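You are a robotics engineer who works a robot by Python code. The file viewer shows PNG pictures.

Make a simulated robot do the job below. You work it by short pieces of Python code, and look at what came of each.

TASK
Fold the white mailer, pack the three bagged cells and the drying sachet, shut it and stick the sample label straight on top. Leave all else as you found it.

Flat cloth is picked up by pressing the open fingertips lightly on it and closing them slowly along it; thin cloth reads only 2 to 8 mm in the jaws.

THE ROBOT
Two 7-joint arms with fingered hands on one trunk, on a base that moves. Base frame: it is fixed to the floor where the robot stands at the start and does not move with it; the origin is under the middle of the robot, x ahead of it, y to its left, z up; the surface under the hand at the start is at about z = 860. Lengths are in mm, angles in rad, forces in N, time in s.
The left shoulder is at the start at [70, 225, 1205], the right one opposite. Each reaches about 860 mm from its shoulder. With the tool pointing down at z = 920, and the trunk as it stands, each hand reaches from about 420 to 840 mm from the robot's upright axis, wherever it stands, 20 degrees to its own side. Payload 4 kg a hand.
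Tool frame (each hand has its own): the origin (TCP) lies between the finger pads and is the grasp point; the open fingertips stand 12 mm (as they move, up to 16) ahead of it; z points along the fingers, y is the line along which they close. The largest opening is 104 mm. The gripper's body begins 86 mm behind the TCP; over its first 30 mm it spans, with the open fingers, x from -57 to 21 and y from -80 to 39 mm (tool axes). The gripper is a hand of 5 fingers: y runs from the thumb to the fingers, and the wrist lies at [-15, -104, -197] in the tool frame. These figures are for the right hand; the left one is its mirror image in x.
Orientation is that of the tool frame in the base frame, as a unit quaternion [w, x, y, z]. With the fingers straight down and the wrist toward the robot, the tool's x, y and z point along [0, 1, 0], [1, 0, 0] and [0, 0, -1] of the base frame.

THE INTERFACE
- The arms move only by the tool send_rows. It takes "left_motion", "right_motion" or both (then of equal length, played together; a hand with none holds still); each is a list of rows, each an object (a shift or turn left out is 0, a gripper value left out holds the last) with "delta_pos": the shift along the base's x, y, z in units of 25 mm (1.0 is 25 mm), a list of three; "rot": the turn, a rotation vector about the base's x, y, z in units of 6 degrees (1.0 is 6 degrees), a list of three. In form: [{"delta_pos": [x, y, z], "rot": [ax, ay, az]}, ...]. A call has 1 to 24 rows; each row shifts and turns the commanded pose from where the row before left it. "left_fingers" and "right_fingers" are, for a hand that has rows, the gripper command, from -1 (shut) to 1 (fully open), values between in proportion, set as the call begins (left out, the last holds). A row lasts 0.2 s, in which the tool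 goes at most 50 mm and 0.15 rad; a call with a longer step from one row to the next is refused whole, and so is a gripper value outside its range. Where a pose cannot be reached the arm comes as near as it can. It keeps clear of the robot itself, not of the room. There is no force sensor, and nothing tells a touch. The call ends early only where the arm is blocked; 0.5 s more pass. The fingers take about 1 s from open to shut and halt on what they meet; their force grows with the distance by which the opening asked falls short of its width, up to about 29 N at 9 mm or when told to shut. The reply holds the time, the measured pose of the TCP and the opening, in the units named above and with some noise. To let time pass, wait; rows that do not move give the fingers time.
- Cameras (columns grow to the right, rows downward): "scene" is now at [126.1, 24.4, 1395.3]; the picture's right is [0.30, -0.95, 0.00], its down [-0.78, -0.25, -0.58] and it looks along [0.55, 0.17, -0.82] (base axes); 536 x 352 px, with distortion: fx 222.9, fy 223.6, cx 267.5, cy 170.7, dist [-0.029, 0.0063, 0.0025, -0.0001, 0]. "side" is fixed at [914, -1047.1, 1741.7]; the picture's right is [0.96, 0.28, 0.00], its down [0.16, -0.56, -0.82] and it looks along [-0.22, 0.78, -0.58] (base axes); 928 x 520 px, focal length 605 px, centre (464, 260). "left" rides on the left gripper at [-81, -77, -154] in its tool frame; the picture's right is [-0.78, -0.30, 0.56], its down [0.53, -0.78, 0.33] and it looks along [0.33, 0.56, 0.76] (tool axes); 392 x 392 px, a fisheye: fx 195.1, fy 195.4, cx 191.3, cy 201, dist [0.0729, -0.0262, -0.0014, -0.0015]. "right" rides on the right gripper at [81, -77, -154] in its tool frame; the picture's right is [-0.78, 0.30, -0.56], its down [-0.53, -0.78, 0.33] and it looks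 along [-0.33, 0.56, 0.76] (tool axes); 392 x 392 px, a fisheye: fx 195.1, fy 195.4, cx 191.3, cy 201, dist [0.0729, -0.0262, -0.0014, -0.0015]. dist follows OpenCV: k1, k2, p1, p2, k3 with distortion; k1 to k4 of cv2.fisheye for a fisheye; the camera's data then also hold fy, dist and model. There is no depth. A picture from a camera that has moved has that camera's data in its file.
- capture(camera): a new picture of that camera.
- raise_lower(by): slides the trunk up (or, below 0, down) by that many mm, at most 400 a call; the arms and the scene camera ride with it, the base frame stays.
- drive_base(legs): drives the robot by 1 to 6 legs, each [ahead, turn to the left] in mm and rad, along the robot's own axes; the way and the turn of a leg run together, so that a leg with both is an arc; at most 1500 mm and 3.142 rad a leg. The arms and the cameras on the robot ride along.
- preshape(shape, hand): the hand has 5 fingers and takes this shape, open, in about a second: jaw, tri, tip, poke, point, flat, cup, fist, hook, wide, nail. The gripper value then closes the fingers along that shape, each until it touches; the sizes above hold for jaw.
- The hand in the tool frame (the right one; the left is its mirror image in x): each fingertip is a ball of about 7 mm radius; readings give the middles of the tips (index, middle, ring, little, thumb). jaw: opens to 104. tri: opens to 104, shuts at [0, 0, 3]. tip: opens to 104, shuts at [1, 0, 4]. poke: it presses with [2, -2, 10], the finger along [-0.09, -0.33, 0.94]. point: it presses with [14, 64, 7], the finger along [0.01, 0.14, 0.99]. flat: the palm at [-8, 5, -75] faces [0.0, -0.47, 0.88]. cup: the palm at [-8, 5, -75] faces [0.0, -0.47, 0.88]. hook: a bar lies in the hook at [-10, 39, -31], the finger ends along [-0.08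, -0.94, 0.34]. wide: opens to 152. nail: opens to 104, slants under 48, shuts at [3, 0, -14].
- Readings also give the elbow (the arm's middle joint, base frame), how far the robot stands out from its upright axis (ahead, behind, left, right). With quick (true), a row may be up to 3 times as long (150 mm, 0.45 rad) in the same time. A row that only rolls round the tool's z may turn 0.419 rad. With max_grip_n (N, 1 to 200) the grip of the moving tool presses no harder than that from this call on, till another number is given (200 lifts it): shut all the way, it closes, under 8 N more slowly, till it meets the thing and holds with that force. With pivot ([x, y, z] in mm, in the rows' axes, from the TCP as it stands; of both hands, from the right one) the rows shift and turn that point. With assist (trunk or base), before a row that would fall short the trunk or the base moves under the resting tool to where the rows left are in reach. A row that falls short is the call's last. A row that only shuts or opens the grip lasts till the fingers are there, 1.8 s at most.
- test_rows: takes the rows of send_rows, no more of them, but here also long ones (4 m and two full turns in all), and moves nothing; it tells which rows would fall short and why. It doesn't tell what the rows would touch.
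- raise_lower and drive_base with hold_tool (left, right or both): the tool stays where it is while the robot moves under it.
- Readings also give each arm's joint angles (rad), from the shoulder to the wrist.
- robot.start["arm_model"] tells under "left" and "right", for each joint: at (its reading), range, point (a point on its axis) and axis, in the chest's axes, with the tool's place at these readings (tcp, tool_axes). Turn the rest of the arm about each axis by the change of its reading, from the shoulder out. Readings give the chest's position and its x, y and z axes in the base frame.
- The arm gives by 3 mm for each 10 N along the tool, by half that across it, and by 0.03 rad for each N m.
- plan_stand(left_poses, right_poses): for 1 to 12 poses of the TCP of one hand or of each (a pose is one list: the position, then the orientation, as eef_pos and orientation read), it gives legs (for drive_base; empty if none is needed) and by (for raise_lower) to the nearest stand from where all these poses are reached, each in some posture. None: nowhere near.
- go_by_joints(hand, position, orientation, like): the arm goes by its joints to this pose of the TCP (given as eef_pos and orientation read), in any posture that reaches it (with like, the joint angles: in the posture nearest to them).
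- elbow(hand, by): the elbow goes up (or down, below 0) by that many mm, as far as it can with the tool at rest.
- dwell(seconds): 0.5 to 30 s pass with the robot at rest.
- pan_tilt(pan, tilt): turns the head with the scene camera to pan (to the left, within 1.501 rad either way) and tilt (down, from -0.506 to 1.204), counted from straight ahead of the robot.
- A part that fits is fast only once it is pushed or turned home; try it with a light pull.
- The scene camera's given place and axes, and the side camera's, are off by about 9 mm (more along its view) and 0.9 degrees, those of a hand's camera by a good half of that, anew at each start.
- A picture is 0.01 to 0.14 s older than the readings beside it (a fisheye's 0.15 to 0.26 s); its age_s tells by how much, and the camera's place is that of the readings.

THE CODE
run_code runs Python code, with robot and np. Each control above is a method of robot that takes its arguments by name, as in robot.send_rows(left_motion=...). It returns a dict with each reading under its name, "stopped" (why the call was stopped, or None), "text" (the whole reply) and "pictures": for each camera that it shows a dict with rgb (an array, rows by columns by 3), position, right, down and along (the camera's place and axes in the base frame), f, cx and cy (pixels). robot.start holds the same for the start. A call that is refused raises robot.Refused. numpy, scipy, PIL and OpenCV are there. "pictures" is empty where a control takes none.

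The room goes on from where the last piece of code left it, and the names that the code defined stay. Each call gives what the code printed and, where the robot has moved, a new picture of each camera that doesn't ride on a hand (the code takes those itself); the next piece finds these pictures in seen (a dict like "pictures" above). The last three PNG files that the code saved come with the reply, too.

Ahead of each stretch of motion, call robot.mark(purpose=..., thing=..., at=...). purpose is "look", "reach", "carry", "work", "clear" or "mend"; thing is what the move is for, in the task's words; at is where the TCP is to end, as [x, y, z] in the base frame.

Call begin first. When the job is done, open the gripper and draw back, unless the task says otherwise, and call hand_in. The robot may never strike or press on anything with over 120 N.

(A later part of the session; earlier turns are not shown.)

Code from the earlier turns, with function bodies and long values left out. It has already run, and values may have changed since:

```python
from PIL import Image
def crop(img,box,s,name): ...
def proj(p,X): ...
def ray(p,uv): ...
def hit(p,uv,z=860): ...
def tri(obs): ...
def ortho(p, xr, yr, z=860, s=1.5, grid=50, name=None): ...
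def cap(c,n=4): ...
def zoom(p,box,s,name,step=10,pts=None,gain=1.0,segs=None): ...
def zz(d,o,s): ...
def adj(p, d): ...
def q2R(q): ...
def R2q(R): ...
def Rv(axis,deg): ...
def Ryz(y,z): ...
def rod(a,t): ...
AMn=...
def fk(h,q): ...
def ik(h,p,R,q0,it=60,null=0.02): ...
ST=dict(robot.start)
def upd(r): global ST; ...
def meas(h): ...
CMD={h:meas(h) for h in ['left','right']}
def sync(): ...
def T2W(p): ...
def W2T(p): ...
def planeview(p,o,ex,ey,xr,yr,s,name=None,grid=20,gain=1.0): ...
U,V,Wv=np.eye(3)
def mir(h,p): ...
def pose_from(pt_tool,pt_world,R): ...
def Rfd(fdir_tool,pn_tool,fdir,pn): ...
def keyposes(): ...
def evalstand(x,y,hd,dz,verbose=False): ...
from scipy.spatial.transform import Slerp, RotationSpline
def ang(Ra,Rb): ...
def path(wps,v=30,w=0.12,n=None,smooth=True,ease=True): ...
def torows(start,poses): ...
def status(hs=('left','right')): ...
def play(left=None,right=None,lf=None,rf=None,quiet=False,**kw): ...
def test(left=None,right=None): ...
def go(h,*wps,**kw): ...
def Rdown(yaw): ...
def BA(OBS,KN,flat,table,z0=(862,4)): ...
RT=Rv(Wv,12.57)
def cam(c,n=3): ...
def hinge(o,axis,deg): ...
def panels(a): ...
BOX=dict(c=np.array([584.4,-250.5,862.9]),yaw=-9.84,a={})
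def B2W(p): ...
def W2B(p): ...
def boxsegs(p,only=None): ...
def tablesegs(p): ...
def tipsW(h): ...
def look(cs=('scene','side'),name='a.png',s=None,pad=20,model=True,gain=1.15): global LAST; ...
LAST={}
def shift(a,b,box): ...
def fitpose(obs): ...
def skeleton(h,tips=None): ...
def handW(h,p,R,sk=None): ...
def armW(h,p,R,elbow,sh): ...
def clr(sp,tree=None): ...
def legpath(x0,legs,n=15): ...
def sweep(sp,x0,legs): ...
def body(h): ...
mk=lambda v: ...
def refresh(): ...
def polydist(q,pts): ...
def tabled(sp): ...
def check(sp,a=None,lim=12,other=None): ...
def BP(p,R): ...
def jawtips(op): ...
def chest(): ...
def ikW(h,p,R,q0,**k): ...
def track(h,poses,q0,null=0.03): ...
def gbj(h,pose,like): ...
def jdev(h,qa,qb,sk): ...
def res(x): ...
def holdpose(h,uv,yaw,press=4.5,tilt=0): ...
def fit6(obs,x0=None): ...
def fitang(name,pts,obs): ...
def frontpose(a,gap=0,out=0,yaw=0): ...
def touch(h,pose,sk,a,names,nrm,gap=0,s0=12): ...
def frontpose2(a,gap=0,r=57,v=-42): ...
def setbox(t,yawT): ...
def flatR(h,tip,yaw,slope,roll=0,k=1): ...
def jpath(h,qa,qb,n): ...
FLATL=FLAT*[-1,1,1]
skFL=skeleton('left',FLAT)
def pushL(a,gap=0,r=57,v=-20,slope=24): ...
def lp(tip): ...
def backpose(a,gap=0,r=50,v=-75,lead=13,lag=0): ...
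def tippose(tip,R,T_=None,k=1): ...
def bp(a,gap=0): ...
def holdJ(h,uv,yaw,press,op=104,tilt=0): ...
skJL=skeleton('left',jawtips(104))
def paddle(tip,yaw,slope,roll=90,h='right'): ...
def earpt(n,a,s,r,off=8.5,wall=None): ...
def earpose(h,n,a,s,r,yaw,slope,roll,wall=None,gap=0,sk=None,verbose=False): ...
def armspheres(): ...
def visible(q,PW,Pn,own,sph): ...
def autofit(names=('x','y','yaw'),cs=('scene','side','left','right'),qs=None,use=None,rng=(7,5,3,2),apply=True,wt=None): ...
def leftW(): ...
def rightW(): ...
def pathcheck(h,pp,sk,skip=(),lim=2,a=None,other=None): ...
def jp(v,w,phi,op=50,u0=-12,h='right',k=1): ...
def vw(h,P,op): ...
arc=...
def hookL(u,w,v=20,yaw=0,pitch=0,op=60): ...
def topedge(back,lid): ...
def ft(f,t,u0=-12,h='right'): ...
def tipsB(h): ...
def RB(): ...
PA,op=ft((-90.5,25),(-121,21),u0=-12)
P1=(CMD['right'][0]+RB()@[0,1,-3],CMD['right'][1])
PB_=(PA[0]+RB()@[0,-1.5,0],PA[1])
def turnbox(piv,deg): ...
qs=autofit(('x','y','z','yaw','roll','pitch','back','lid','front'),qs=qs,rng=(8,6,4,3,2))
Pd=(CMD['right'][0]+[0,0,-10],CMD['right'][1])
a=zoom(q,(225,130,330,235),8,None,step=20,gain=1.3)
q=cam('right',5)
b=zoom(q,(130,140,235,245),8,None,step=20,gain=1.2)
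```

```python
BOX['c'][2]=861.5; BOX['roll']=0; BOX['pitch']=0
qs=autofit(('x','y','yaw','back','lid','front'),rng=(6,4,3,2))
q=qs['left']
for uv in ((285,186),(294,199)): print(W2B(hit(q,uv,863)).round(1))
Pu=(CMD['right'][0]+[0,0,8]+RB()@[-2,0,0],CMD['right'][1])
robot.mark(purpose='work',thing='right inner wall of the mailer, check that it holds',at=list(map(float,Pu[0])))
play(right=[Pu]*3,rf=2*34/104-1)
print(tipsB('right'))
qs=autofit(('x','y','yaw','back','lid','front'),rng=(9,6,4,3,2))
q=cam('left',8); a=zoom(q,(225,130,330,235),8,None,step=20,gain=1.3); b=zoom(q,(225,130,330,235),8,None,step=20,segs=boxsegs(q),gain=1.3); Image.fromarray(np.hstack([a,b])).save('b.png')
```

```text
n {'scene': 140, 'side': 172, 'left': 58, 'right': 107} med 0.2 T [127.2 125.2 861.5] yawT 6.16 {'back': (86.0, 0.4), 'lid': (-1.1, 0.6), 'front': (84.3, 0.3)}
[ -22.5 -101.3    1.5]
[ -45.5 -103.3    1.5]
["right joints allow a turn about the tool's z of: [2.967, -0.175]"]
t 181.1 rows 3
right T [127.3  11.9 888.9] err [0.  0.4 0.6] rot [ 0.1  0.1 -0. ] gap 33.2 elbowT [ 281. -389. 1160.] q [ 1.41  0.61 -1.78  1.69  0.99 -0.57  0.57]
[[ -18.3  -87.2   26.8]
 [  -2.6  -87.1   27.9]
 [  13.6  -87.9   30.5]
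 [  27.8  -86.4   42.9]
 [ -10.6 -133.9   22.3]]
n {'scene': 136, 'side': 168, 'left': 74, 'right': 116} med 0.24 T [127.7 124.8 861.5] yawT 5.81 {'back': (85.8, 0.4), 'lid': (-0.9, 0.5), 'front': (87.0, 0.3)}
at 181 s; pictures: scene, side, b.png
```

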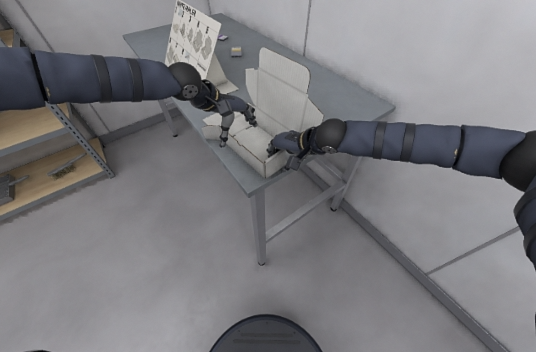

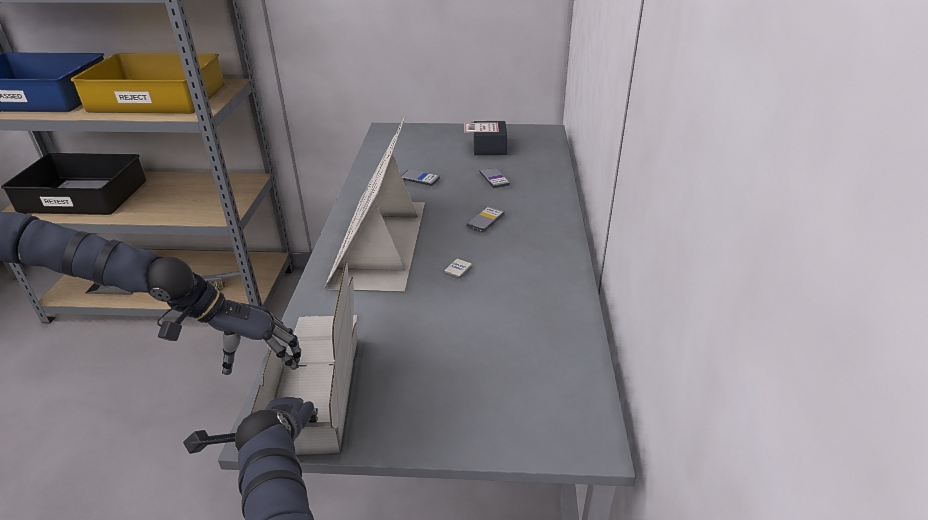

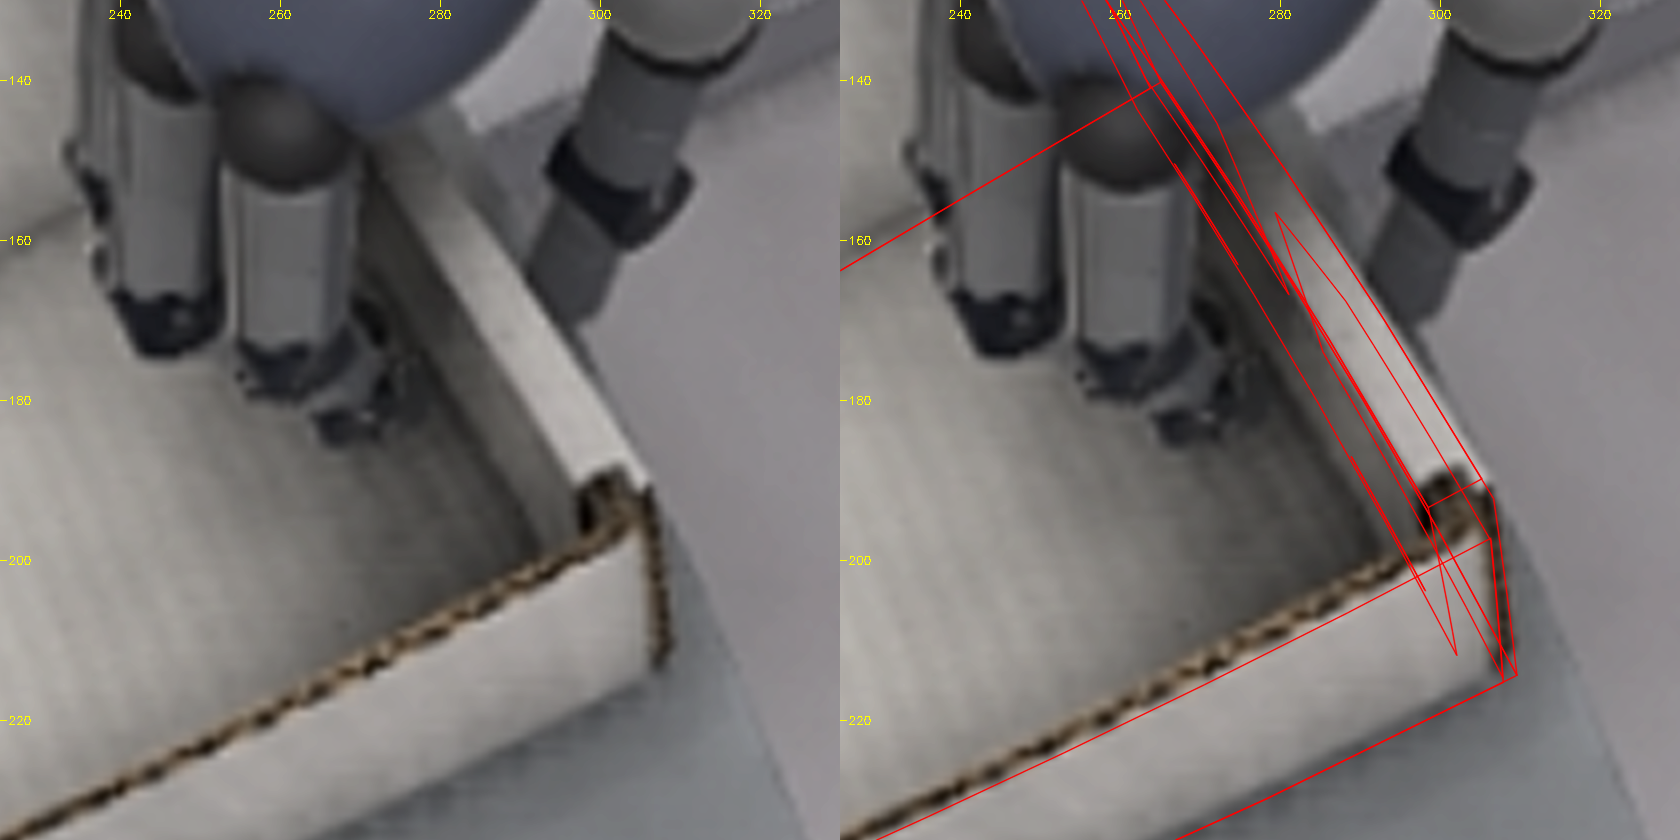

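```python
Mv=np.diag([1,-1,1.]); Mx=np.diag([-1,1,1.])
def mirror(P): return BP(Mv@W2B(P[0]),Mv@(RB().T@P[1])@Mx)
def earposeL(n,a,s,r,yaw,slope,roll,**k): return earpose('left',n,a,s,r,-yaw,slope,-roll,**k)
BOX['a']=dict(front=86,back=86,eFR=90,eBR=90,oR=90,sR=90,iR=90,eFL=-37,eBL=0)
KEEP=(BOX['c'].copy(),BOX['yaw'])
EBL=[(0,46,32,104,26,85,86),(30,48,29,100,33,85,86),(60,48,24,96,43,80,86),(90,47,21,92,50,72,86),(120,45,20,90,50,66,86),(158,42,20,90,50,62,85)]
EFL=[(-38,36,24,70,64,90,86),(0,44,24,74,60,90,86),(40,46,23,80,56,90,86),(80,44,21,86,55,95,86),(115,42,22,90,55,100,86),(160,40,24,94,55,100,85)]
def leftplan():
    PB=[earposeL('eBL',*e[:6],wall=e[6]) for e in EBL]; PF=[earposeL('eFL',*e[:6],wall=e[6]) for e in EFL]
    J=[jp(*s,h='left') for s in [(-262,62,42),(-276,-21,9)]+arc+[(-80,105,50),(-63,85,60),(-70,50,72),(-93,25,83)]]
    return PB,PF,J
from scipy.spatial.transform import Rotation as Rot
for t,yaw in (((75,135),75),((85,135),85),((100,140),95),((110,130),85),((60,130),85)):
    setbox(t,yaw); PB,PF,J=leftplan(); out=[]
    q=np.array([1.0,0.5,-1.2,1.5,1.2,-0.8,-0.5])
    for grp in (PF,PB,J):
        tr=track('left',[grp[0]]*4+path(grp,v=25),q)[3:]; q=tr[-1][0]
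        out.append((round(max(x[1] for x in tr)),round(min(x[0][3] for x in tr),2),round(min(x[4] for x in tr),2)))
    Pp=jp(-95,27,84,op=10); qr,ep,er,_=ikW('right',*Pp,ST['right_joint angles'])
    Ph=holdJ('right',(0,-25),17,0,94); qh,eh,_,_=ikW('right',*Ph,[0.9,0.5,-1.2,1.5,1.2,-0.8,0.5])
    print(t,yaw,out,'pinch',round(ep),qr.round(2),'hold',round(eh),qh.round(2),'tipT',W2T(B2W([10,235,0])).round())
BOX['c'],BOX['yaw']=KEEP[0].copy(),KEEP[1]
```

```text
(75, 135) 75 [(0, np.float64(1.55), np.float64(0.44)), (31, np.float64(0.06), np.float64(0.03)), (31, np.float64(0.09), np.float64(0.03))] pinch 35 [ 1.35  0.06 -1.46  0.4   2.16 -1.43 -1.71] hold 0 [ 1.18  0.16 -1.34  1.12  0.96 -0.91  0.32] tipT [-149.  205.  862.]
(85, 135) 85 [(0, np.float64(1.71), np.float64(0.36)), (0, np.float64(0.75), np.float64(0.31)), (0, np.float64(0.53), np.float64(0.18))] pinch 70 [ 1.38  0.05 -1.49  0.4   2.18 -1.51 -1.84] hold 0 [ 1.19  0.14 -1.31  1.01  1.17 -0.87 -0.04] tipT [-148.  165.  862.]
(100, 140) 95 [(0, np.float64(1.8), np.float64(0.32)), (0, np.float64(1.21), np.float64(0.57)), (0, np.float64(1.03), np.float64(0.46))] pinch 111 [ 1.4   0.03 -1.5   0.39  2.17 -1.61 -1.96] hold 0 [ 1.21  0.08 -1.26  0.8   1.4  -0.9  -0.46] tipT [-135.  129.  862.]
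(110, 130) 85 [(0, np.float64(1.67), np.float64(0.4)), (0, np.float64(0.76), np.float64(0.34)), (0, np.float64(0.59), np.float64(0.24))] pinch 75 [ 1.38  0.09 -1.5   0.41  2.18 -1.52 -1.86] hold 0 [ 1.19  0.17 -1.29  0.99  1.22 -0.87 -0.11] tipT [-123.  160.  862.]
(60, 130) 85 [(0, np.float64(1.78), np.float64(0.29)), (0, np.float64(0.83), np.float64(0.31)), (0, np.float64(0.56), np.float64(0.15))] pinch 50 [ 1.37  0.03 -1.49  0.42  2.14 -1.47 -1.81] hold 0 [ 1.18  0.14 -1.33  1.09  1.1  -0.88  0.07] tipT [-173.  160.  862.]
at 181 s; pictures: none, as the robot has not moved
```

```python
def pinchR(u0,w,lean,phi=85,v=-107,h='right'):
    P=jp(v+9,w,phi,op=3,u0=u0,h=h); c=P[0]+P[1]@[0,0,3]; Rl=Rv(RB()@V,-lean+1e-9); return c+Rl@(P[0]-c),Rl@P[1]
def boxmove(P,t,yaw):
    """pose that a hand fixed to the box has when the box stands at t, yawT"""
    k=(BOX['c'].copy(),BOX['yaw']); pb=W2B(P[0]); Rb=RB().T@P[1]; setbox(t,yaw); out=BP(pb,Rb); BOX['c'],BOX['yaw']=k; return out
print(W2T(BOX['c']).round(1),BOX['yaw']-12.57,W2B(CMD['right'][0]).round(1))
sk10=skeleton('right',jawtips(8))
for lean in (22,30):
    Pp=pinchR(10,32,lean); print(lean,check(handW('right',*Pp,skeleton('right',jawtips(30))),lim=10))
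    way=[((127.7,124.8),5.8),((125,128),30),((112,132),60),((98,135),92)]
    pr=path([boxmove(Pp,t,y) for t,y in way],v=25,w=0.11)
    tr=track('right',path([CMD['right'],Pp])+pr,ST['right_joint angles'])
    print([(round(t[1]),round(float(t[0][3]),2),round(float(t[4]),2)) for t in tr[::2]],tr[-1][0].round(2))
    test(right=path([CMD['right'],Pp])+pr)
```

```text
[127.7 124.8 861.5] 5.812285300132736 [ -11.8 -112.6   26.8]
22 ['oR:thumb 9.1']
[(0, 1.7, 0.8), (0, 1.74, 0.77), (0, 1.76, 0.75), (0, 1.7, 0.79), (0, 1.58, 0.69), (0, 1.4, 0.67), (0, 1.15, 0.86), (0, 0.81, 0.72), (12, 0.36, 0.33), (54, 0.36, 0.33)] [ 1.37 -0.09 -1.3   0.06  2.09 -1.51 -2.34]
right hand would fall short: row 17, 18, 19, 20 (row 17: joint 4 at its end (1 is at the shoulder); short by 4.0 mm and 0.035 rad; no clear posture reaches the last pose from here; it does with the base 200.0 mm ahead and 0.0 to the left; with assist the robot looks for a place from which the rows are in reach)
right fingertips at the last pose, as now bent (base frame): [[459.0, -365.0, 893.0], [457.0, -351.0, 900.0], [454.0, -337.0, 908.0], [451.0, -328.0, 925.0], [504.0, -348.0, 893.0]]
30 ['oR:thumb 9.1']
[(0, 1.7, 0.8), (0, 1.76, 0.76), (0, 1.78, 0.73), (0, 1.78, 0.74), (0, 1.71, 0.76), (0, 1.59, 0.62), (0, 1.4, 0.59), (0, 1.15, 0.81), (0, 0.79, 0.71), (15, 0.36, 0.33), (49, 0.36, 0.33)] [ 1.31  0.07 -1.28  0.36  2.12 -1.36 -2.33]
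right hand would fall short: row 19, 20, 21 (row 19: the arm is stretched; short by 6.0 mm and 0.052 rad; no clear posture reaches the last pose from here; it does with the base 100.0 mm ahead and 0.0 to the left; it does with the tool turned by [0.436, -0.209, -0.209] rad about the base axes; with assist the robot looks for a place from which the rows are in reach)
right fingertips at the last pose, as now bent (base frame): [[459.0, -365.0, 892.0], [457.0, -352.0, 901.0], [455.0, -339.0, 912.0], [452.0, -333.0, 930.0], [504.0, -348.0, 893.0]]
at 181 s; pictures: scene, side
```

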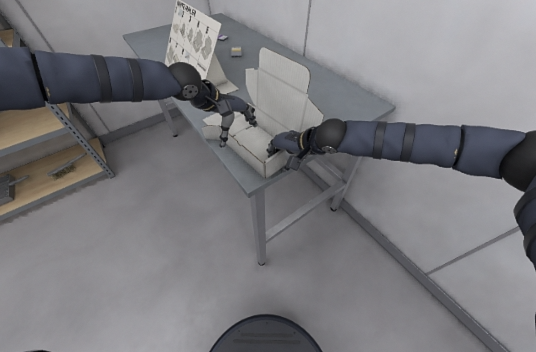

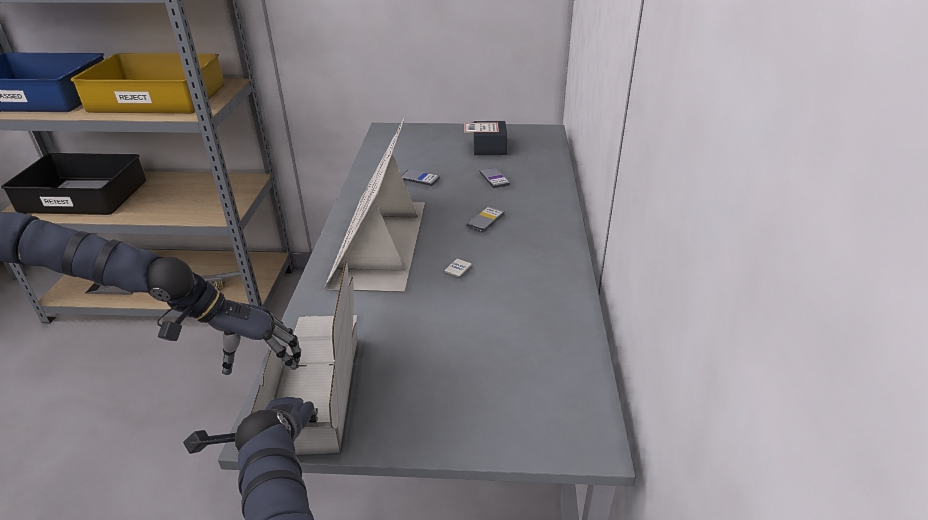

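```python
Pp=pinchR(8,32,30)
way=[((127.7,124.8),5.8),((115,118),30),((92,106),60),((64,92),89)]
nrow=16
bp_=path([(np.array([*t,0.]),Rv(Wv,y)) for t,y in way],n=nrow)
bps=[(p[:2],np.degrees(np.arctan2(R[1,0],R[0,0]))) for p,R in bp_]
pr=[boxmove(Pp,t,y) for t,y in bps]
tr=track('right',path([CMD['right'],Pp])+pr,ST['right_joint angles']); print([(round(t[1]),round(float(t[0][3]),2)) for t in tr[-4:]])
test(right=path([CMD['right'],Pp])+pr)
KEEP=(BOX['c'].copy(),BOX['yaw']); setbox(*way[-1])
preF=earposeL('eFL',-38,36,24,70,64,90,wall=86,gap=6); tipF=W2B(preF[0]+preF[1]@FLATL[1])
hiF=flatR('left',tipF+[-8,0,75],-70,64,-90); print(tipF,W2T(hiF[0]).round(),np.degrees(ang(CMD['left'][1],hiF[1])))
BOX['c'],BOX['yaw']=KEEP[0].copy(),KEEP[1]
pl=path([CMD['left'],(0.5*(CMD['left'][0]+hiF[0])+[0,0,25],Slerp([0,1],Rot.from_matrix([CMD['left'][1],hiF[1]]))(0.5).as_matrix()),hiF],n=nrow)
for i,(t,y) in enumerate(bps):
    setbox(t,y); c=check(handW('left',*pl[i],skJL),lim=15,other=handW('right',*pr[i],sk10)); print(i,W2T(pl[i][0]).round(),c)
BOX['c'],BOX['yaw']=KEEP[0].copy(),KEEP[1]
tr=track('left',pl,ST['left_joint angles']); print([t[0].round(2).tolist() for t in tr[::5]],max(t[1] for t in tr))
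```

```text
[(0, 1.0), (0, 0.87), (0, 0.7), (0, 0.6)]
every row is in reach
right fingertips at the last pose, as now bent (base frame): [[437.0, -420.0, 892.0], [435.0, -407.0, 901.0], [434.0, -394.0, 912.0], [432.0, -388.0, 930.0], [483.0, -405.0, 893.0]]
[-119.789  117.285   20.647] [ -50. -116. 1028.] 99.4407062212951
0 [ 55. 112. 972.] []
1 [ 48.  96. 982.] []
2 [ 40.  80. 992.] []
3 [  33.   65. 1001.] []
4 [  26.   49. 1009.] []
5 [  19.   33. 1015.] []
6 [  11.   18. 1020.] []
7 [   4.    2. 1022.] []
8 [  -3.  -14. 1024.] []
9 [ -10.  -29. 1025.] []
10 [ -18.  -45. 1026.] []
11 [ -25.  -61. 1027.] []
12 [ -32.  -76. 1027.] []
13 [ -40.  -92. 1028.] []
14 [ -47. -108. 1028.] []
15 [ -50. -116. 1028.] []
[[1.83, 0.57, -2.08, 1.58, 1.6, -0.58, 0.37], [1.9, 0.69, -1.98, 1.85, 1.56, -0.79, 1.07], [1.87, 0.81, -1.89, 2.13, 1.53, -0.89, 1.76], [1.78, 0.91, -1.81, 2.39, 1.43, -0.91, 2.45]] 0.00983293580322988
at 181 s; pictures: scene, side
```

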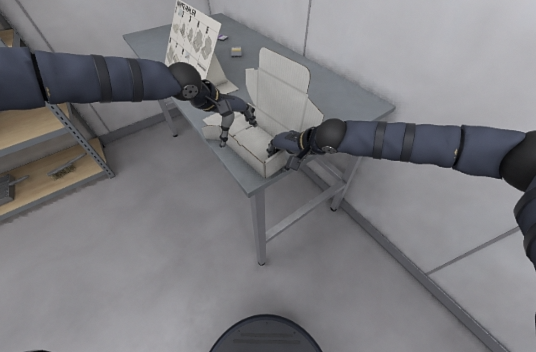

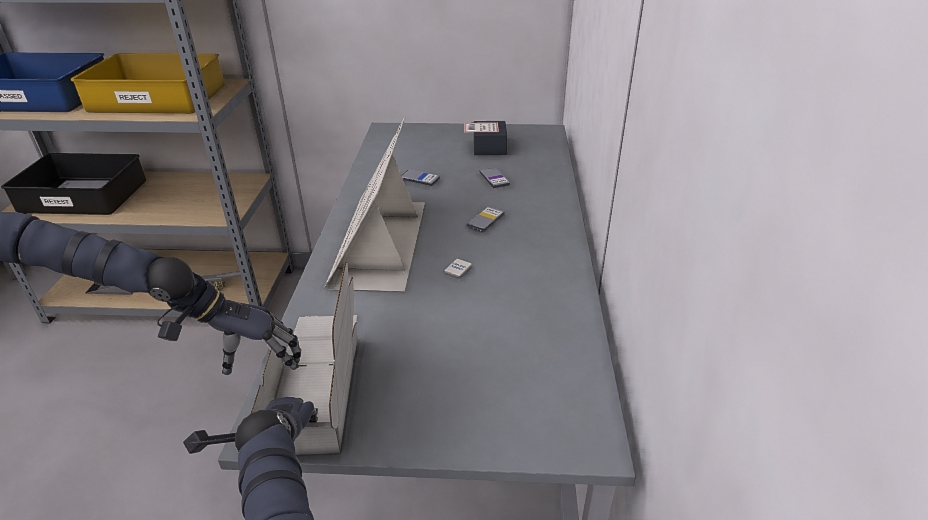

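```python
robot.mark(purpose='reach',thing='right wall of the mailer, to turn it',at=list(map(float,Pp[0])))
play(right=path([CMD['right'],Pp],v=20,w=0.14),rf=2*24/104-1,quiet=True)
play(right=[Pp],rf=-1)
autofit(('x','y','yaw'),rng=(12,9,6,4,2))
pr=[boxmove(Pp,t,y) for t,y in [(W2T(BOX['c'])[:2]*(1-k)+0*k,0) for k in (0,)]]
y0=BOX['yaw']-12.57; t0=W2T(BOX['c'])[:2]
way=[(t0,y0),((115,118),30),((92,106),60),((64,92),89)]
bp_=path([(np.array([*t,0.]),Rv(Wv,y)) for t,y in way],n=nrow); bps=[(p[:2],np.degrees(np.arctan2(R[1,0],R[0,0]))) for p,R in bp_]
pr=[boxmove(Pp,t,y) for t,y in bps]; pr=[(p+[0,0,2.5*min(1,i+1,nrow-1-i)],R) for i,(p,R) in enumerate(pr)]
r=test(left=pl,right=pr)
if 'every row' in r['text']:
    robot.mark(purpose='carry',thing='mailer, turned so that its left flap overhangs the table edge',at=list(map(float,pr[-1][0])))
    play(left=pl,right=pr)
    setbox(*way[-1])
    autofit(('x','y','yaw'),rng=(14,10,6,4,2))
    look(('scene','side'),'a.png')
    look(('left','right'),'b.png',s=2)
```

```text
["right joints allow a turn about the tool's z of: [1.92, -2.269]"]
["right joints allow a turn about the tool's z of: [1.92, -2.269]"]
t 184.3 rows 1
right T [144.7  19.4 895.3] err [-0.3  0.3 -1.4] rot [-0.   0.1  0.2] gap 4.5 elbowT [ 262. -345. 1152.] q [ 1.41  0.46 -1.81  1.78  0.44 -1.06  0.79]
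n {'scene': 42, 'side': 67, 'left': 26, 'right': 58} med 0.61 T [125.8 106.1 861.5] yawT 9.92 {}
every row is in reach
left fingertips at the last pose, as now bent (base frame): [[297.0, -626.0, 986.0], [285.0, -634.0, 977.0], [271.0, -639.0, 971.0], [246.0, -637.0, 977.0], [293.0, -709.0, 1069.0]]
right fingertips at the last pose, as now bent (base frame): [[434.0, -422.0, 891.0], [435.0, -408.0, 900.0], [436.0, -396.0, 910.0], [437.0, -389.0, 929.0], [453.0, -418.0, 894.0]]
["left joints allow a turn about the tool's z of: [6.283, -1.92]", "right joints allow a turn about the tool's z of: [3.84, -4.014]"]
t 188.4 rows 16
left T [ -51.8 -115.6 1024.9] err [-1.4  0.  -3. ] rot [ 0.  -0.1  0.1] gap 103.7 elbowT [-437.   72. 1316.] q [ 2.07  0.81 -2.16  2.39  1.45 -0.68  2.49]
right T [152.   94.2 895.6] err [-1.  -0.2 -1.1] rot [-0.2  0.1 -0.3] gap 4.0 elbowT [ 204. -265. 1213.] q [ 1.62  0.15 -2.41  0.83  0.16  0.93  0.66]
n {'scene': 55, 'side': 54, 'left': 37, 'right': 99} med 0.53 T [ 73.5  91.4 861.5] yawT 90.67 {}
scene box (143, 37, 313, 240) scale 3.941
side box (102, 250, 381, 485) scale 3.404
left box (0, 0, 392, 392) scale 2
right box (0, 0, 392, 392) scale 2
at 188 s; pictures: scene, side, a.png, b.png
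```

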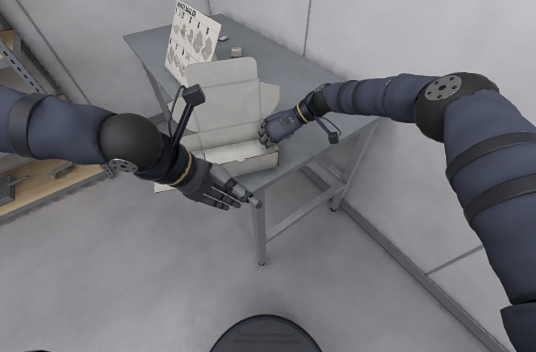

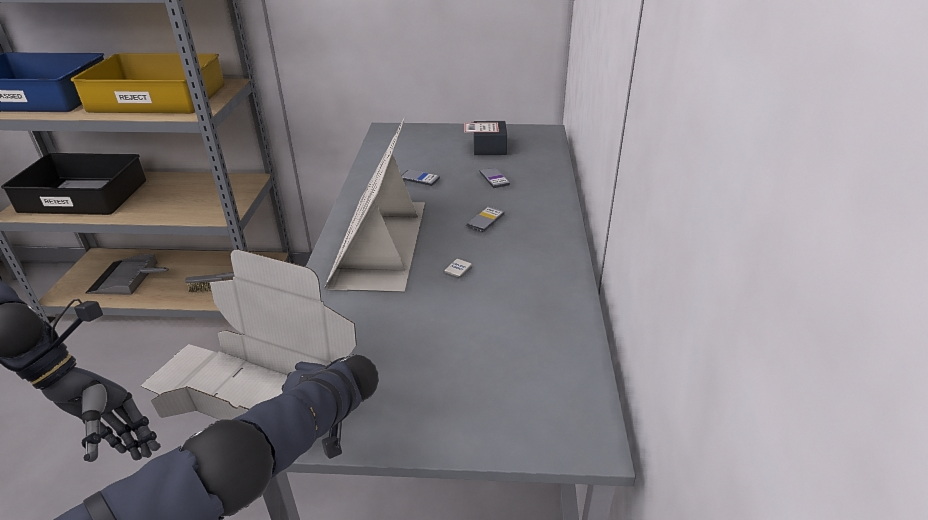

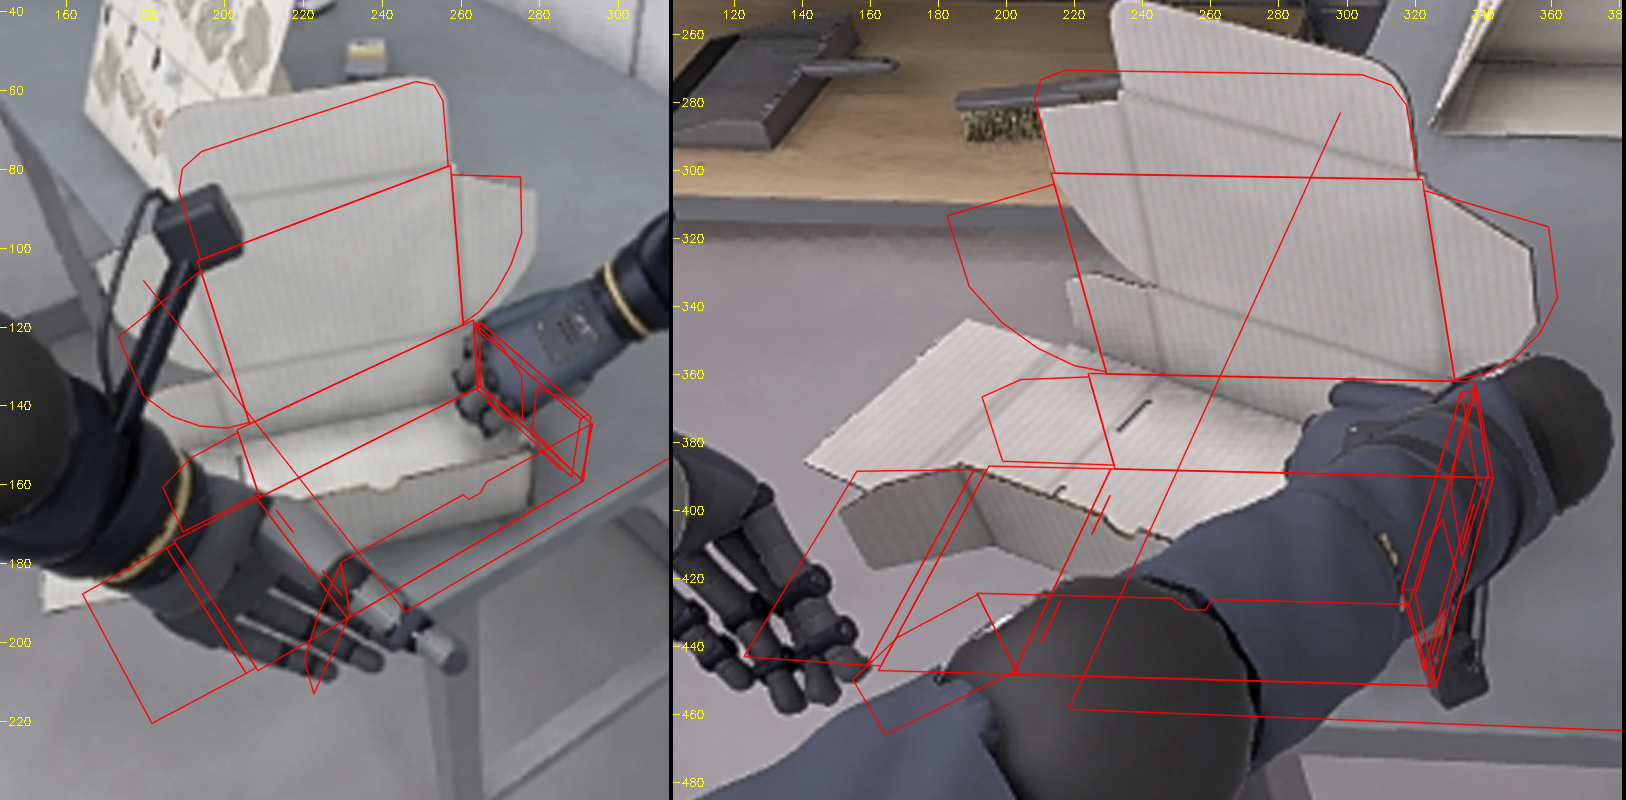

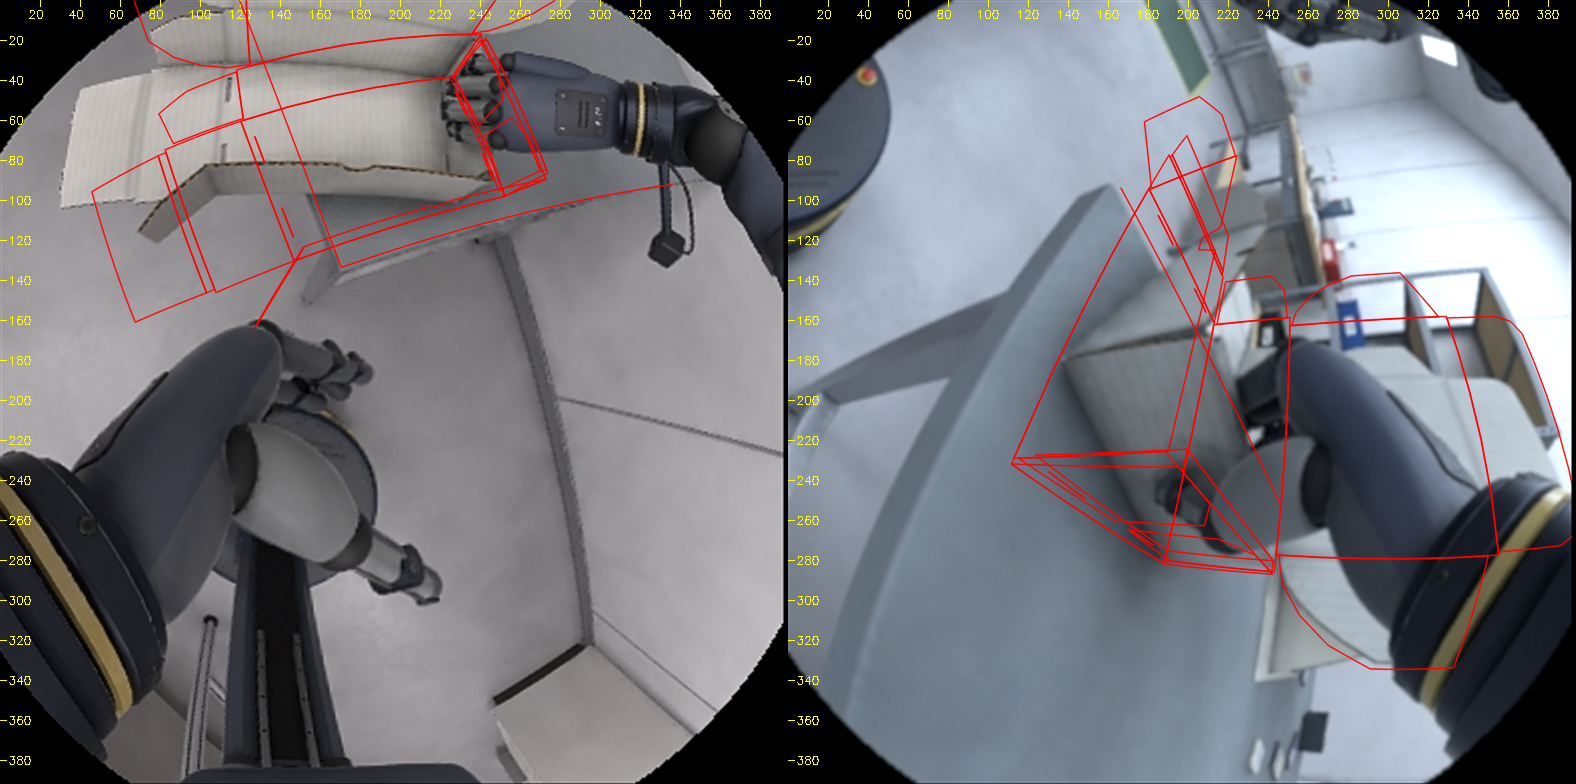

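```python
qs=dict(LAST)
x=fitpose([(qs['side'],{'iLB':(189,343.7),'iLF':(140.7,386),'sLB':(238,372)}),(qs['left'],{'iLF':(30.5,103.5),'iLB':(40,44),'sLB':(114.3,44.5)})]); BOX['c'][:2]=x[:2]; BOX['yaw']=x[2]
autofit(('x','y','z','yaw','roll','pitch','front','back','eFL'),qs=qs,rng=(12,9,6,4,2),apply=False)
autofit(('x','y','yaw'),qs=qs,rng=(9,6,4,2))
print(tipsB('right'))
look(('scene','side'),'a.png')
q=cam('left',6); zoom(q,(200,10,290,110),9,'b.png',step=20,gain=1.3)
```

```text
rms 0.61 T [ 47.2 132.    0. ] yawT 70.7
n {'scene': 123, 'side': 185, 'left': 113, 'right': 131} med 0.16 T [ 46.9 126.9 863.5] yawT 70.15 {'z': (863.5, 0.3), 'roll': (0.3, 0.1), 'pitch': (-0.2, 0.2), 'front': (89.6, 0.6), 'back': (84.9, 0.2), 'eFL': (-38.7, 0.7)}
n {'scene': 115, 'side': 185, 'left': 122, 'right': 128} med 0.25 T [ 47.4 131.  861.5] yawT 70.51 {}
[[  -4.5 -101.1   28.8]
 [   8.2 -101.4   35.5]
 [  21.  -100.8   47.6]
 [  28.8 -100.6   65. ]
 [   3.  -119.4   30.7]]
scene box (132, 36, 297, 216) scale 4.444
side box (120, 230, 375, 467) scale 3.376
at 188 s; pictures: a.png, b.png
```

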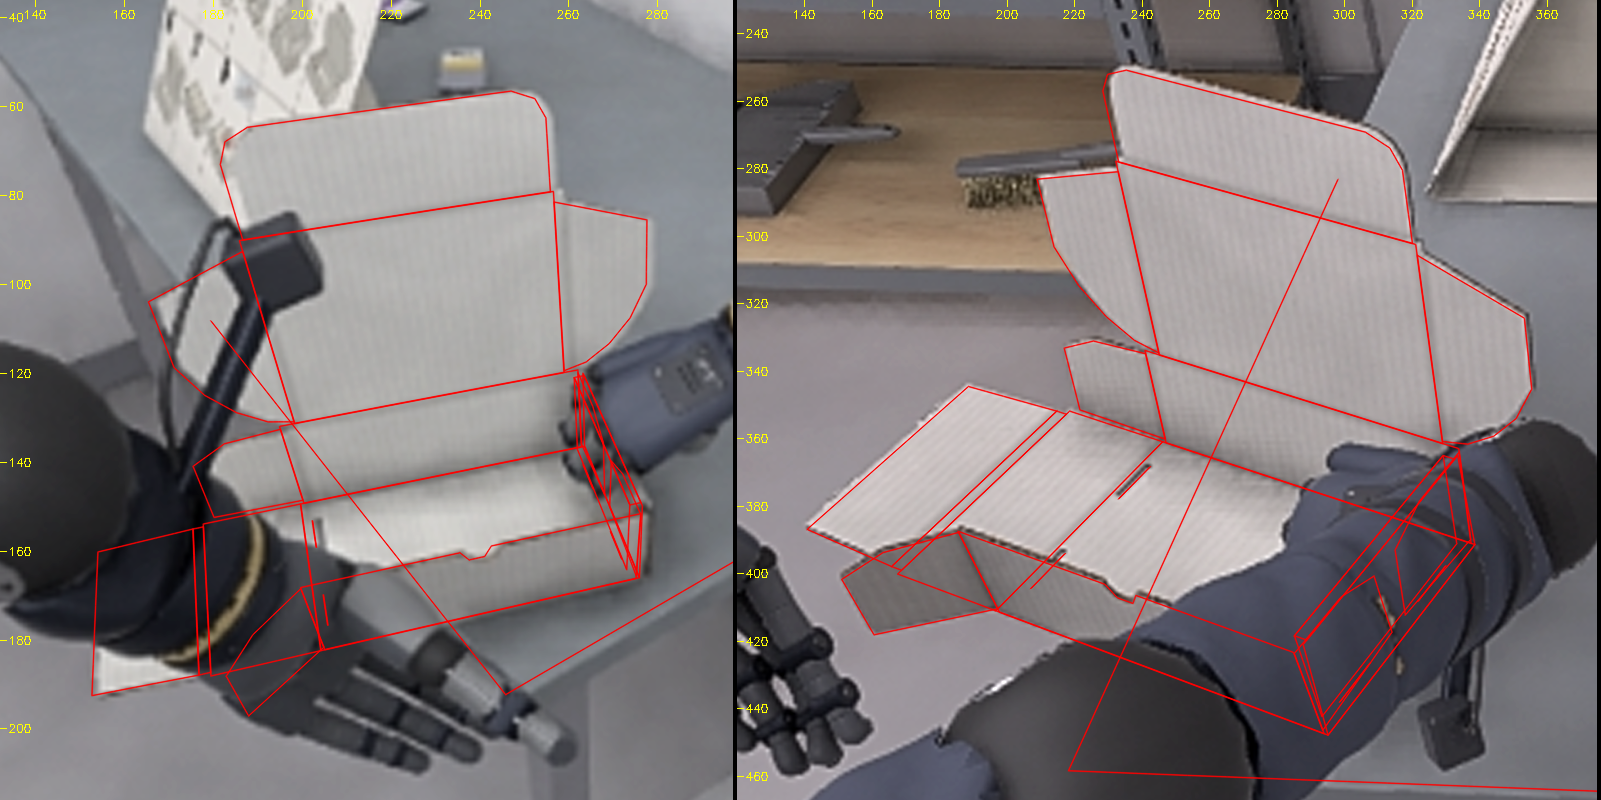

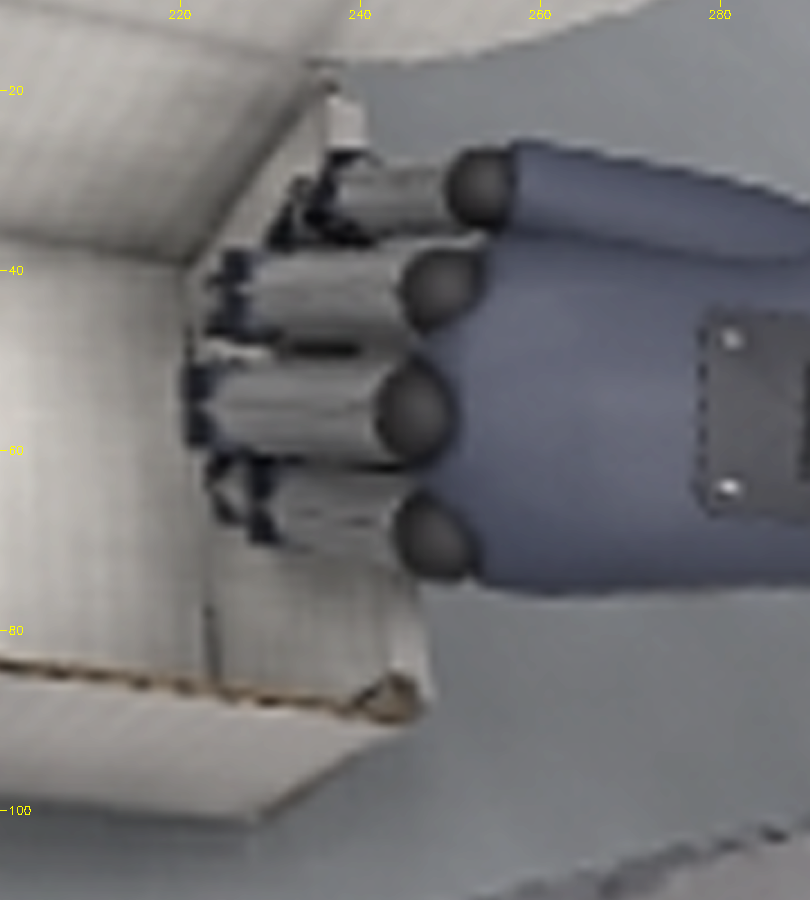

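```python
_chest0=chest; HYP=None
def chest():
    ch,Rb=_chest0()
    if HYP is None: return ch,Rb
    dx,dth,dz=HYP; x,y,h=ST['robot x, y, heading']; o=np.array([x,y,0.]); Rz_=Rv(Wv,np.degrees(dth)+1e-9)
    d=dx*np.array([np.cos(h+dth/2),np.sin(h+dth/2),0])
    return o+Rz_@(ch-o)+d+[0,0,dz],Rz_@Rb
BOX['a'].update(front=88,back=85,eFL=-38)
EBL=[(0,46,32,104,26,85,85),(30,48,29,100,33,85,85),(60,48,24,96,43,80,85),(90,47,21,92,50,72,85),(120,45,20,90,50,66,85),(158,42,20,90,50,62,84)]
EFL=[(-38,36,24,78,62,90,88),(0,44,24,80,60,90,88),(40,46,23,82,56,90,88),(80,44,21,86,55,95,88),(115,42,22,90,55,100,87),(160,40,24,94,55,100,86)]
PB,PF,J=leftplan(); Ph=holdJ('right',(0,-32),12,0,94)
for HYP in (None,(0,0,-100),(0,-0.17,0),(60,0,0),(60,0,-80),(0,0,-160)):
    out=[]; q=np.array(ST['left_joint angles'])
    for grp in (PF,PB,J):
        tr=track('left',[grp[0]]*5+path(grp,v=25),q)[4:]; q=tr[-1][0]
        out.append((round(max(x[1] for x in tr)),round(float(min(x[0][3] for x in tr)),2),round(float(min(x[4] for x in tr)),2)))
    qh,eh,_,_=ikW('right',*Ph,[0.9,0.5,-1.2,1.5,1.2,-0.8,0.5])
    print(HYP,out,round(eh),qh.round(2))
HYP=None
```

```text
None [(0, 1.51, 0.49), (342, 0.06, 0.03), (610, 0.06, 0.03)] 0 [ 1.15  0.14 -1.36  1.23  0.76 -1.    0.64]
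(0, 0, -100) [(0, 1.56, 0.45), (368, 0.06, 0.03), (1284, 0.06, 0.03)] 0 [ 1.31  0.17 -1.31  1.32  0.88 -1.16  0.64]
(0, -0.17, 0) [(0, 1.65, 0.37), (20, 0.06, 0.03), (33, 0.06, 0.03)] 0 [ 1.18 -0.12 -1.39  0.98  0.83 -0.92  0.49]
(60, 0, 0) [(0, 1.76, 0.28), (1, 0.19, 0.03), (24, 0.06, 0.03)] 0 [ 1.1   0.23 -1.38  1.5   0.65 -1.11  0.81]
(60, 0, -80) [(0, 1.82, 0.24), (0, 0.59, 0.12), (7, 0.51, 0.03)] 0 [ 1.24  0.24 -1.33  1.58  0.77 -1.24  0.81]
(0, 0, -160) [(0, 1.55, 0.48), (366, 0.06, 0.03), (1284, 0.06, 0.03)] 0 [ 1.41  0.16 -1.27  1.33  0.97 -1.24  0.63]
at 188 s; pictures: none, as the robot has not moved
```

```python
def reach(h,poses,seeds):
    res=[]
    for P in poses:
        best=None
        for s in seeds:
            q,ep,er,pts=ikW(h,*P,s,it=40); m=min((q-AMn[h]['rng'][:,0]).min(),(AMn[h]['rng'][:,1]-q).min())
            sc=(ep+300*er>2)*10-min(m,0.6)
            if best is None or sc<best[0]: best=(sc,q,ep+300*er,m)
        res.append(best)
    return res
SL=[np.array(s) for s in ([1.2,0.5,-1.4,1.3,1.2,-0.8,0.3],[0.6,0.6,-0.9,1.2,0.5,1.0,0.1],[1.5,0.7,-1.8,2.0,1.4,-0.9,1.8])]
for HYP in ((80,-0.1,0),(80,-0.1,-60),(110,-0.1,0),(70,-0.2,-60),(110,-0.2,0),(130,-0.12,-40)):
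    r=reach('left',[PF[0],PF[1],PB[0],PB[1],J[0],J[1],J[4],J[8],J[-1]],SL)
    qh,eh,_,_=ikW('right',*Ph,[0.9,0.5,-1.2,1.5,1.2,-0.8,0.5])
    print(HYP,[(round(x[2]),round(float(x[1][3]),1),round(float(x[3]),1)) for x in r],round(eh),qh.round(2))
HYP=None
```

```text
(80, -0.1, 0) [(0, 2.4, 0.2), (0, 2.2, 0.3), (0, 0.7, 0.3), (0, 1.1, 0.4), (0, 1.3, 0.6), (94, 0.4, 0.1), (0, 0.9, 0.2), (0, 1.6, 0.9), (0, 1.8, 0.7)] 0 [ 1.1   0.11 -1.41  1.47  0.64 -1.12  0.8 ]
(80, -0.1, -60) [(0, 2.4, 0.1), (0, 2.2, 0.3), (0, 0.9, 0.3), (0, 1.2, 0.4), (0, 1.4, 0.7), (57, 0.5, 0.0), (0, 1.1, 0.3), (0, 1.7, 0.8), (0, 1.9, 0.6)] 0 [ 1.2   0.11 -1.37  1.53  0.73 -1.22  0.8 ]
(110, -0.1, 0) [(0, 2.4, 0.1), (0, 2.3, 0.2), (0, 0.9, 0.4), (0, 1.3, 0.4), (0, 1.3, 0.6), (94, 0.4, 0.0), (0, 1.0, 0.2), (0, 1.7, 0.9), (0, 1.9, 0.6)] 0 [ 1.07  0.13 -1.42  1.58  0.59 -1.18  0.86]
(70, -0.2, -60) [(0, 2.4, 0.1), (0, 2.3, 0.3), (0, 0.9, 0.2), (0, 1.2, 0.4), (0, 1.4, 0.6), (111, 0.4, 0.0), (0, 1.1, 0.3), (0, 1.7, 0.8), (0, 1.9, 0.6)] 0 [ 1.22 -0.04 -1.39  1.37  0.77 -1.16  0.71]
(110, -0.2, 0) [(0, 2.5, 0.0), (0, 2.3, 0.2), (0, 1.0, 0.3), (0, 1.3, 0.3), (0, 1.3, 0.5), (115, 0.4, 0.1), (0, 1.0, 0.1), (0, 1.7, 0.8), (0, 2.0, 0.5)] 0 [ 1.08 -0.01 -1.45  1.47  0.61 -1.14  0.8 ]
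(130, -0.12, -40) [(48, 2.5, 0.0), (0, 2.4, 0.1), (0, 1.1, 0.3), (0, 1.4, 0.4), (0, 1.5, 0.6), (89, 0.6, 0.0), (0, 1.2, 0.3), (0, 1.8, 0.7), (0, 2.1, 0.5)] 0 [ 1.13  0.12 -1.41  1.68  0.63 -1.28  0.9 ]
at 188 s; pictures: none, as the robot has not moved
```

```python
def padL(tip,yaw=-90,slope=60,roll=-90): return flatR('left',tip,yaw,slope,roll)
KEEP=(BOX['c'].copy(),BOX['yaw'])
piv=W2T(B2W([3,-109,0]))[:2]; y0=BOX['yaw']-12.57
def at(k):
    y=y0+(87-y0)*k; pv=piv+np.array([17,3])*k; c=pv-(Rv(Wv,y)@[3,-109,0])[:2]; return c,y
print([ (at(k)[0].round(),round(at(k)[1])) for k in (0,1)])
Pin=touch('left',padL([-58,62,40]),skFL,{},['front'],[1,0,0],0,s0=12); tin=W2B(Pin[0]+Pin[1]@FLATL[1]); print(tin,check(handW('left',*Pin,skFL),lim=12,other=rightW()))
app=path([CMD['left'],padL([-95,78,100],-80),padL(tin+[12,2,58]),padL(tin+[9,0,0])],v=35)
pull=[boxmove(Pin,*at(k)) for k in (0.1,0.35,0.6,0.85,1.0)]
prr=[(CMD['right'][0]+RT@np.array([17*k,3*k,0]),CMD['right'][1]) for k in (0.1,0.35,0.6,0.85,1.0)]
pathcheck('left',app,skFL,lim=3,other=rightW())
r=test(left=app+pull,right=[CMD['right']]*len(app)+prr)
if 'every row' in r['text']:
    robot.mark(purpose='reach',thing='front wall of the mailer, to turn it farther',at=list(map(float,app[-1][0])))
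    upd(robot.preshape(shape='flat',hand='left'))
    play(left=app,right=[CMD['right']]*len(app),rf=2*18/104-1,quiet=True)
    robot.mark(purpose='carry',thing='mailer, turned so that its left flap overhangs the table edge',at=list(map(float,pull[-1][0])))
    play(left=pull,right=prr)
    setbox(*at(1))
    autofit(('x','y','yaw'),rng=(14,10,6,4,2))
    look(('scene','side'),'a.png')
```

```text
[(array([ 47., 131.]), 71), (array([ 59., 103.]), 87)]
[-58.572  62.     40.   ] ['front:lit 0.0', 'eFL:lit -0.4']
pathcheck 9 []
every row is in reach
left fingertips at the last pose, as now bent (base frame): [[310.0, -544.0, 931.0], [296.0, -547.0, 921.0], [281.0, -546.0, 914.0], [258.0, -535.0, 918.0], [269.0, -620.0, 1010.0]]
right fingertips at the last pose, as now bent (base frame): [[450.0, -415.0, 891.0], [451.0, -402.0, 898.0], [452.0, -389.0, 910.0], [453.0, -382.0, 928.0], [468.0, -410.0, 893.0]]
["left joints allow a turn about the tool's z of: [2.094, -1.92]", "right joints allow a turn about the tool's z of: [3.84, -4.014]"]
["left joints allow a turn about the tool's z of: [3.142, -2.443]", "right joints allow a turn about the tool's z of: [4.887, -0.698]"]
t 193.2 rows 5
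left T [-37.2 -29.7 970. ] err [-0.5 -0.  -0.6] rot [-0.  -0.2 -0.2] gap 0.0 elbowT [-430.   86. 1256.] q [ 1.82  0.83 -2.13  1.92  2.04 -0.68  1.28]
right T [169.6  97.4 896.2] err [-0.5  0.1 -0.5] rot [-0.1  0.1 -0.3] gap 18.5 elbowT [ 209. -266. 1190.] q [ 1.55  0.18 -2.24  0.72 -0.04  1.    0.74]
n {'scene': 160, 'side': 163, 'left': 97, 'right': 160} med 0.34 T [ 56.2 102.7 861.5] yawT 85.85 {}
scene box (136, 36, 306, 235) scale 4.02
side box (100, 243, 375, 472) scale 3.493
at 193 s; pictures: scene, side, a.png
```

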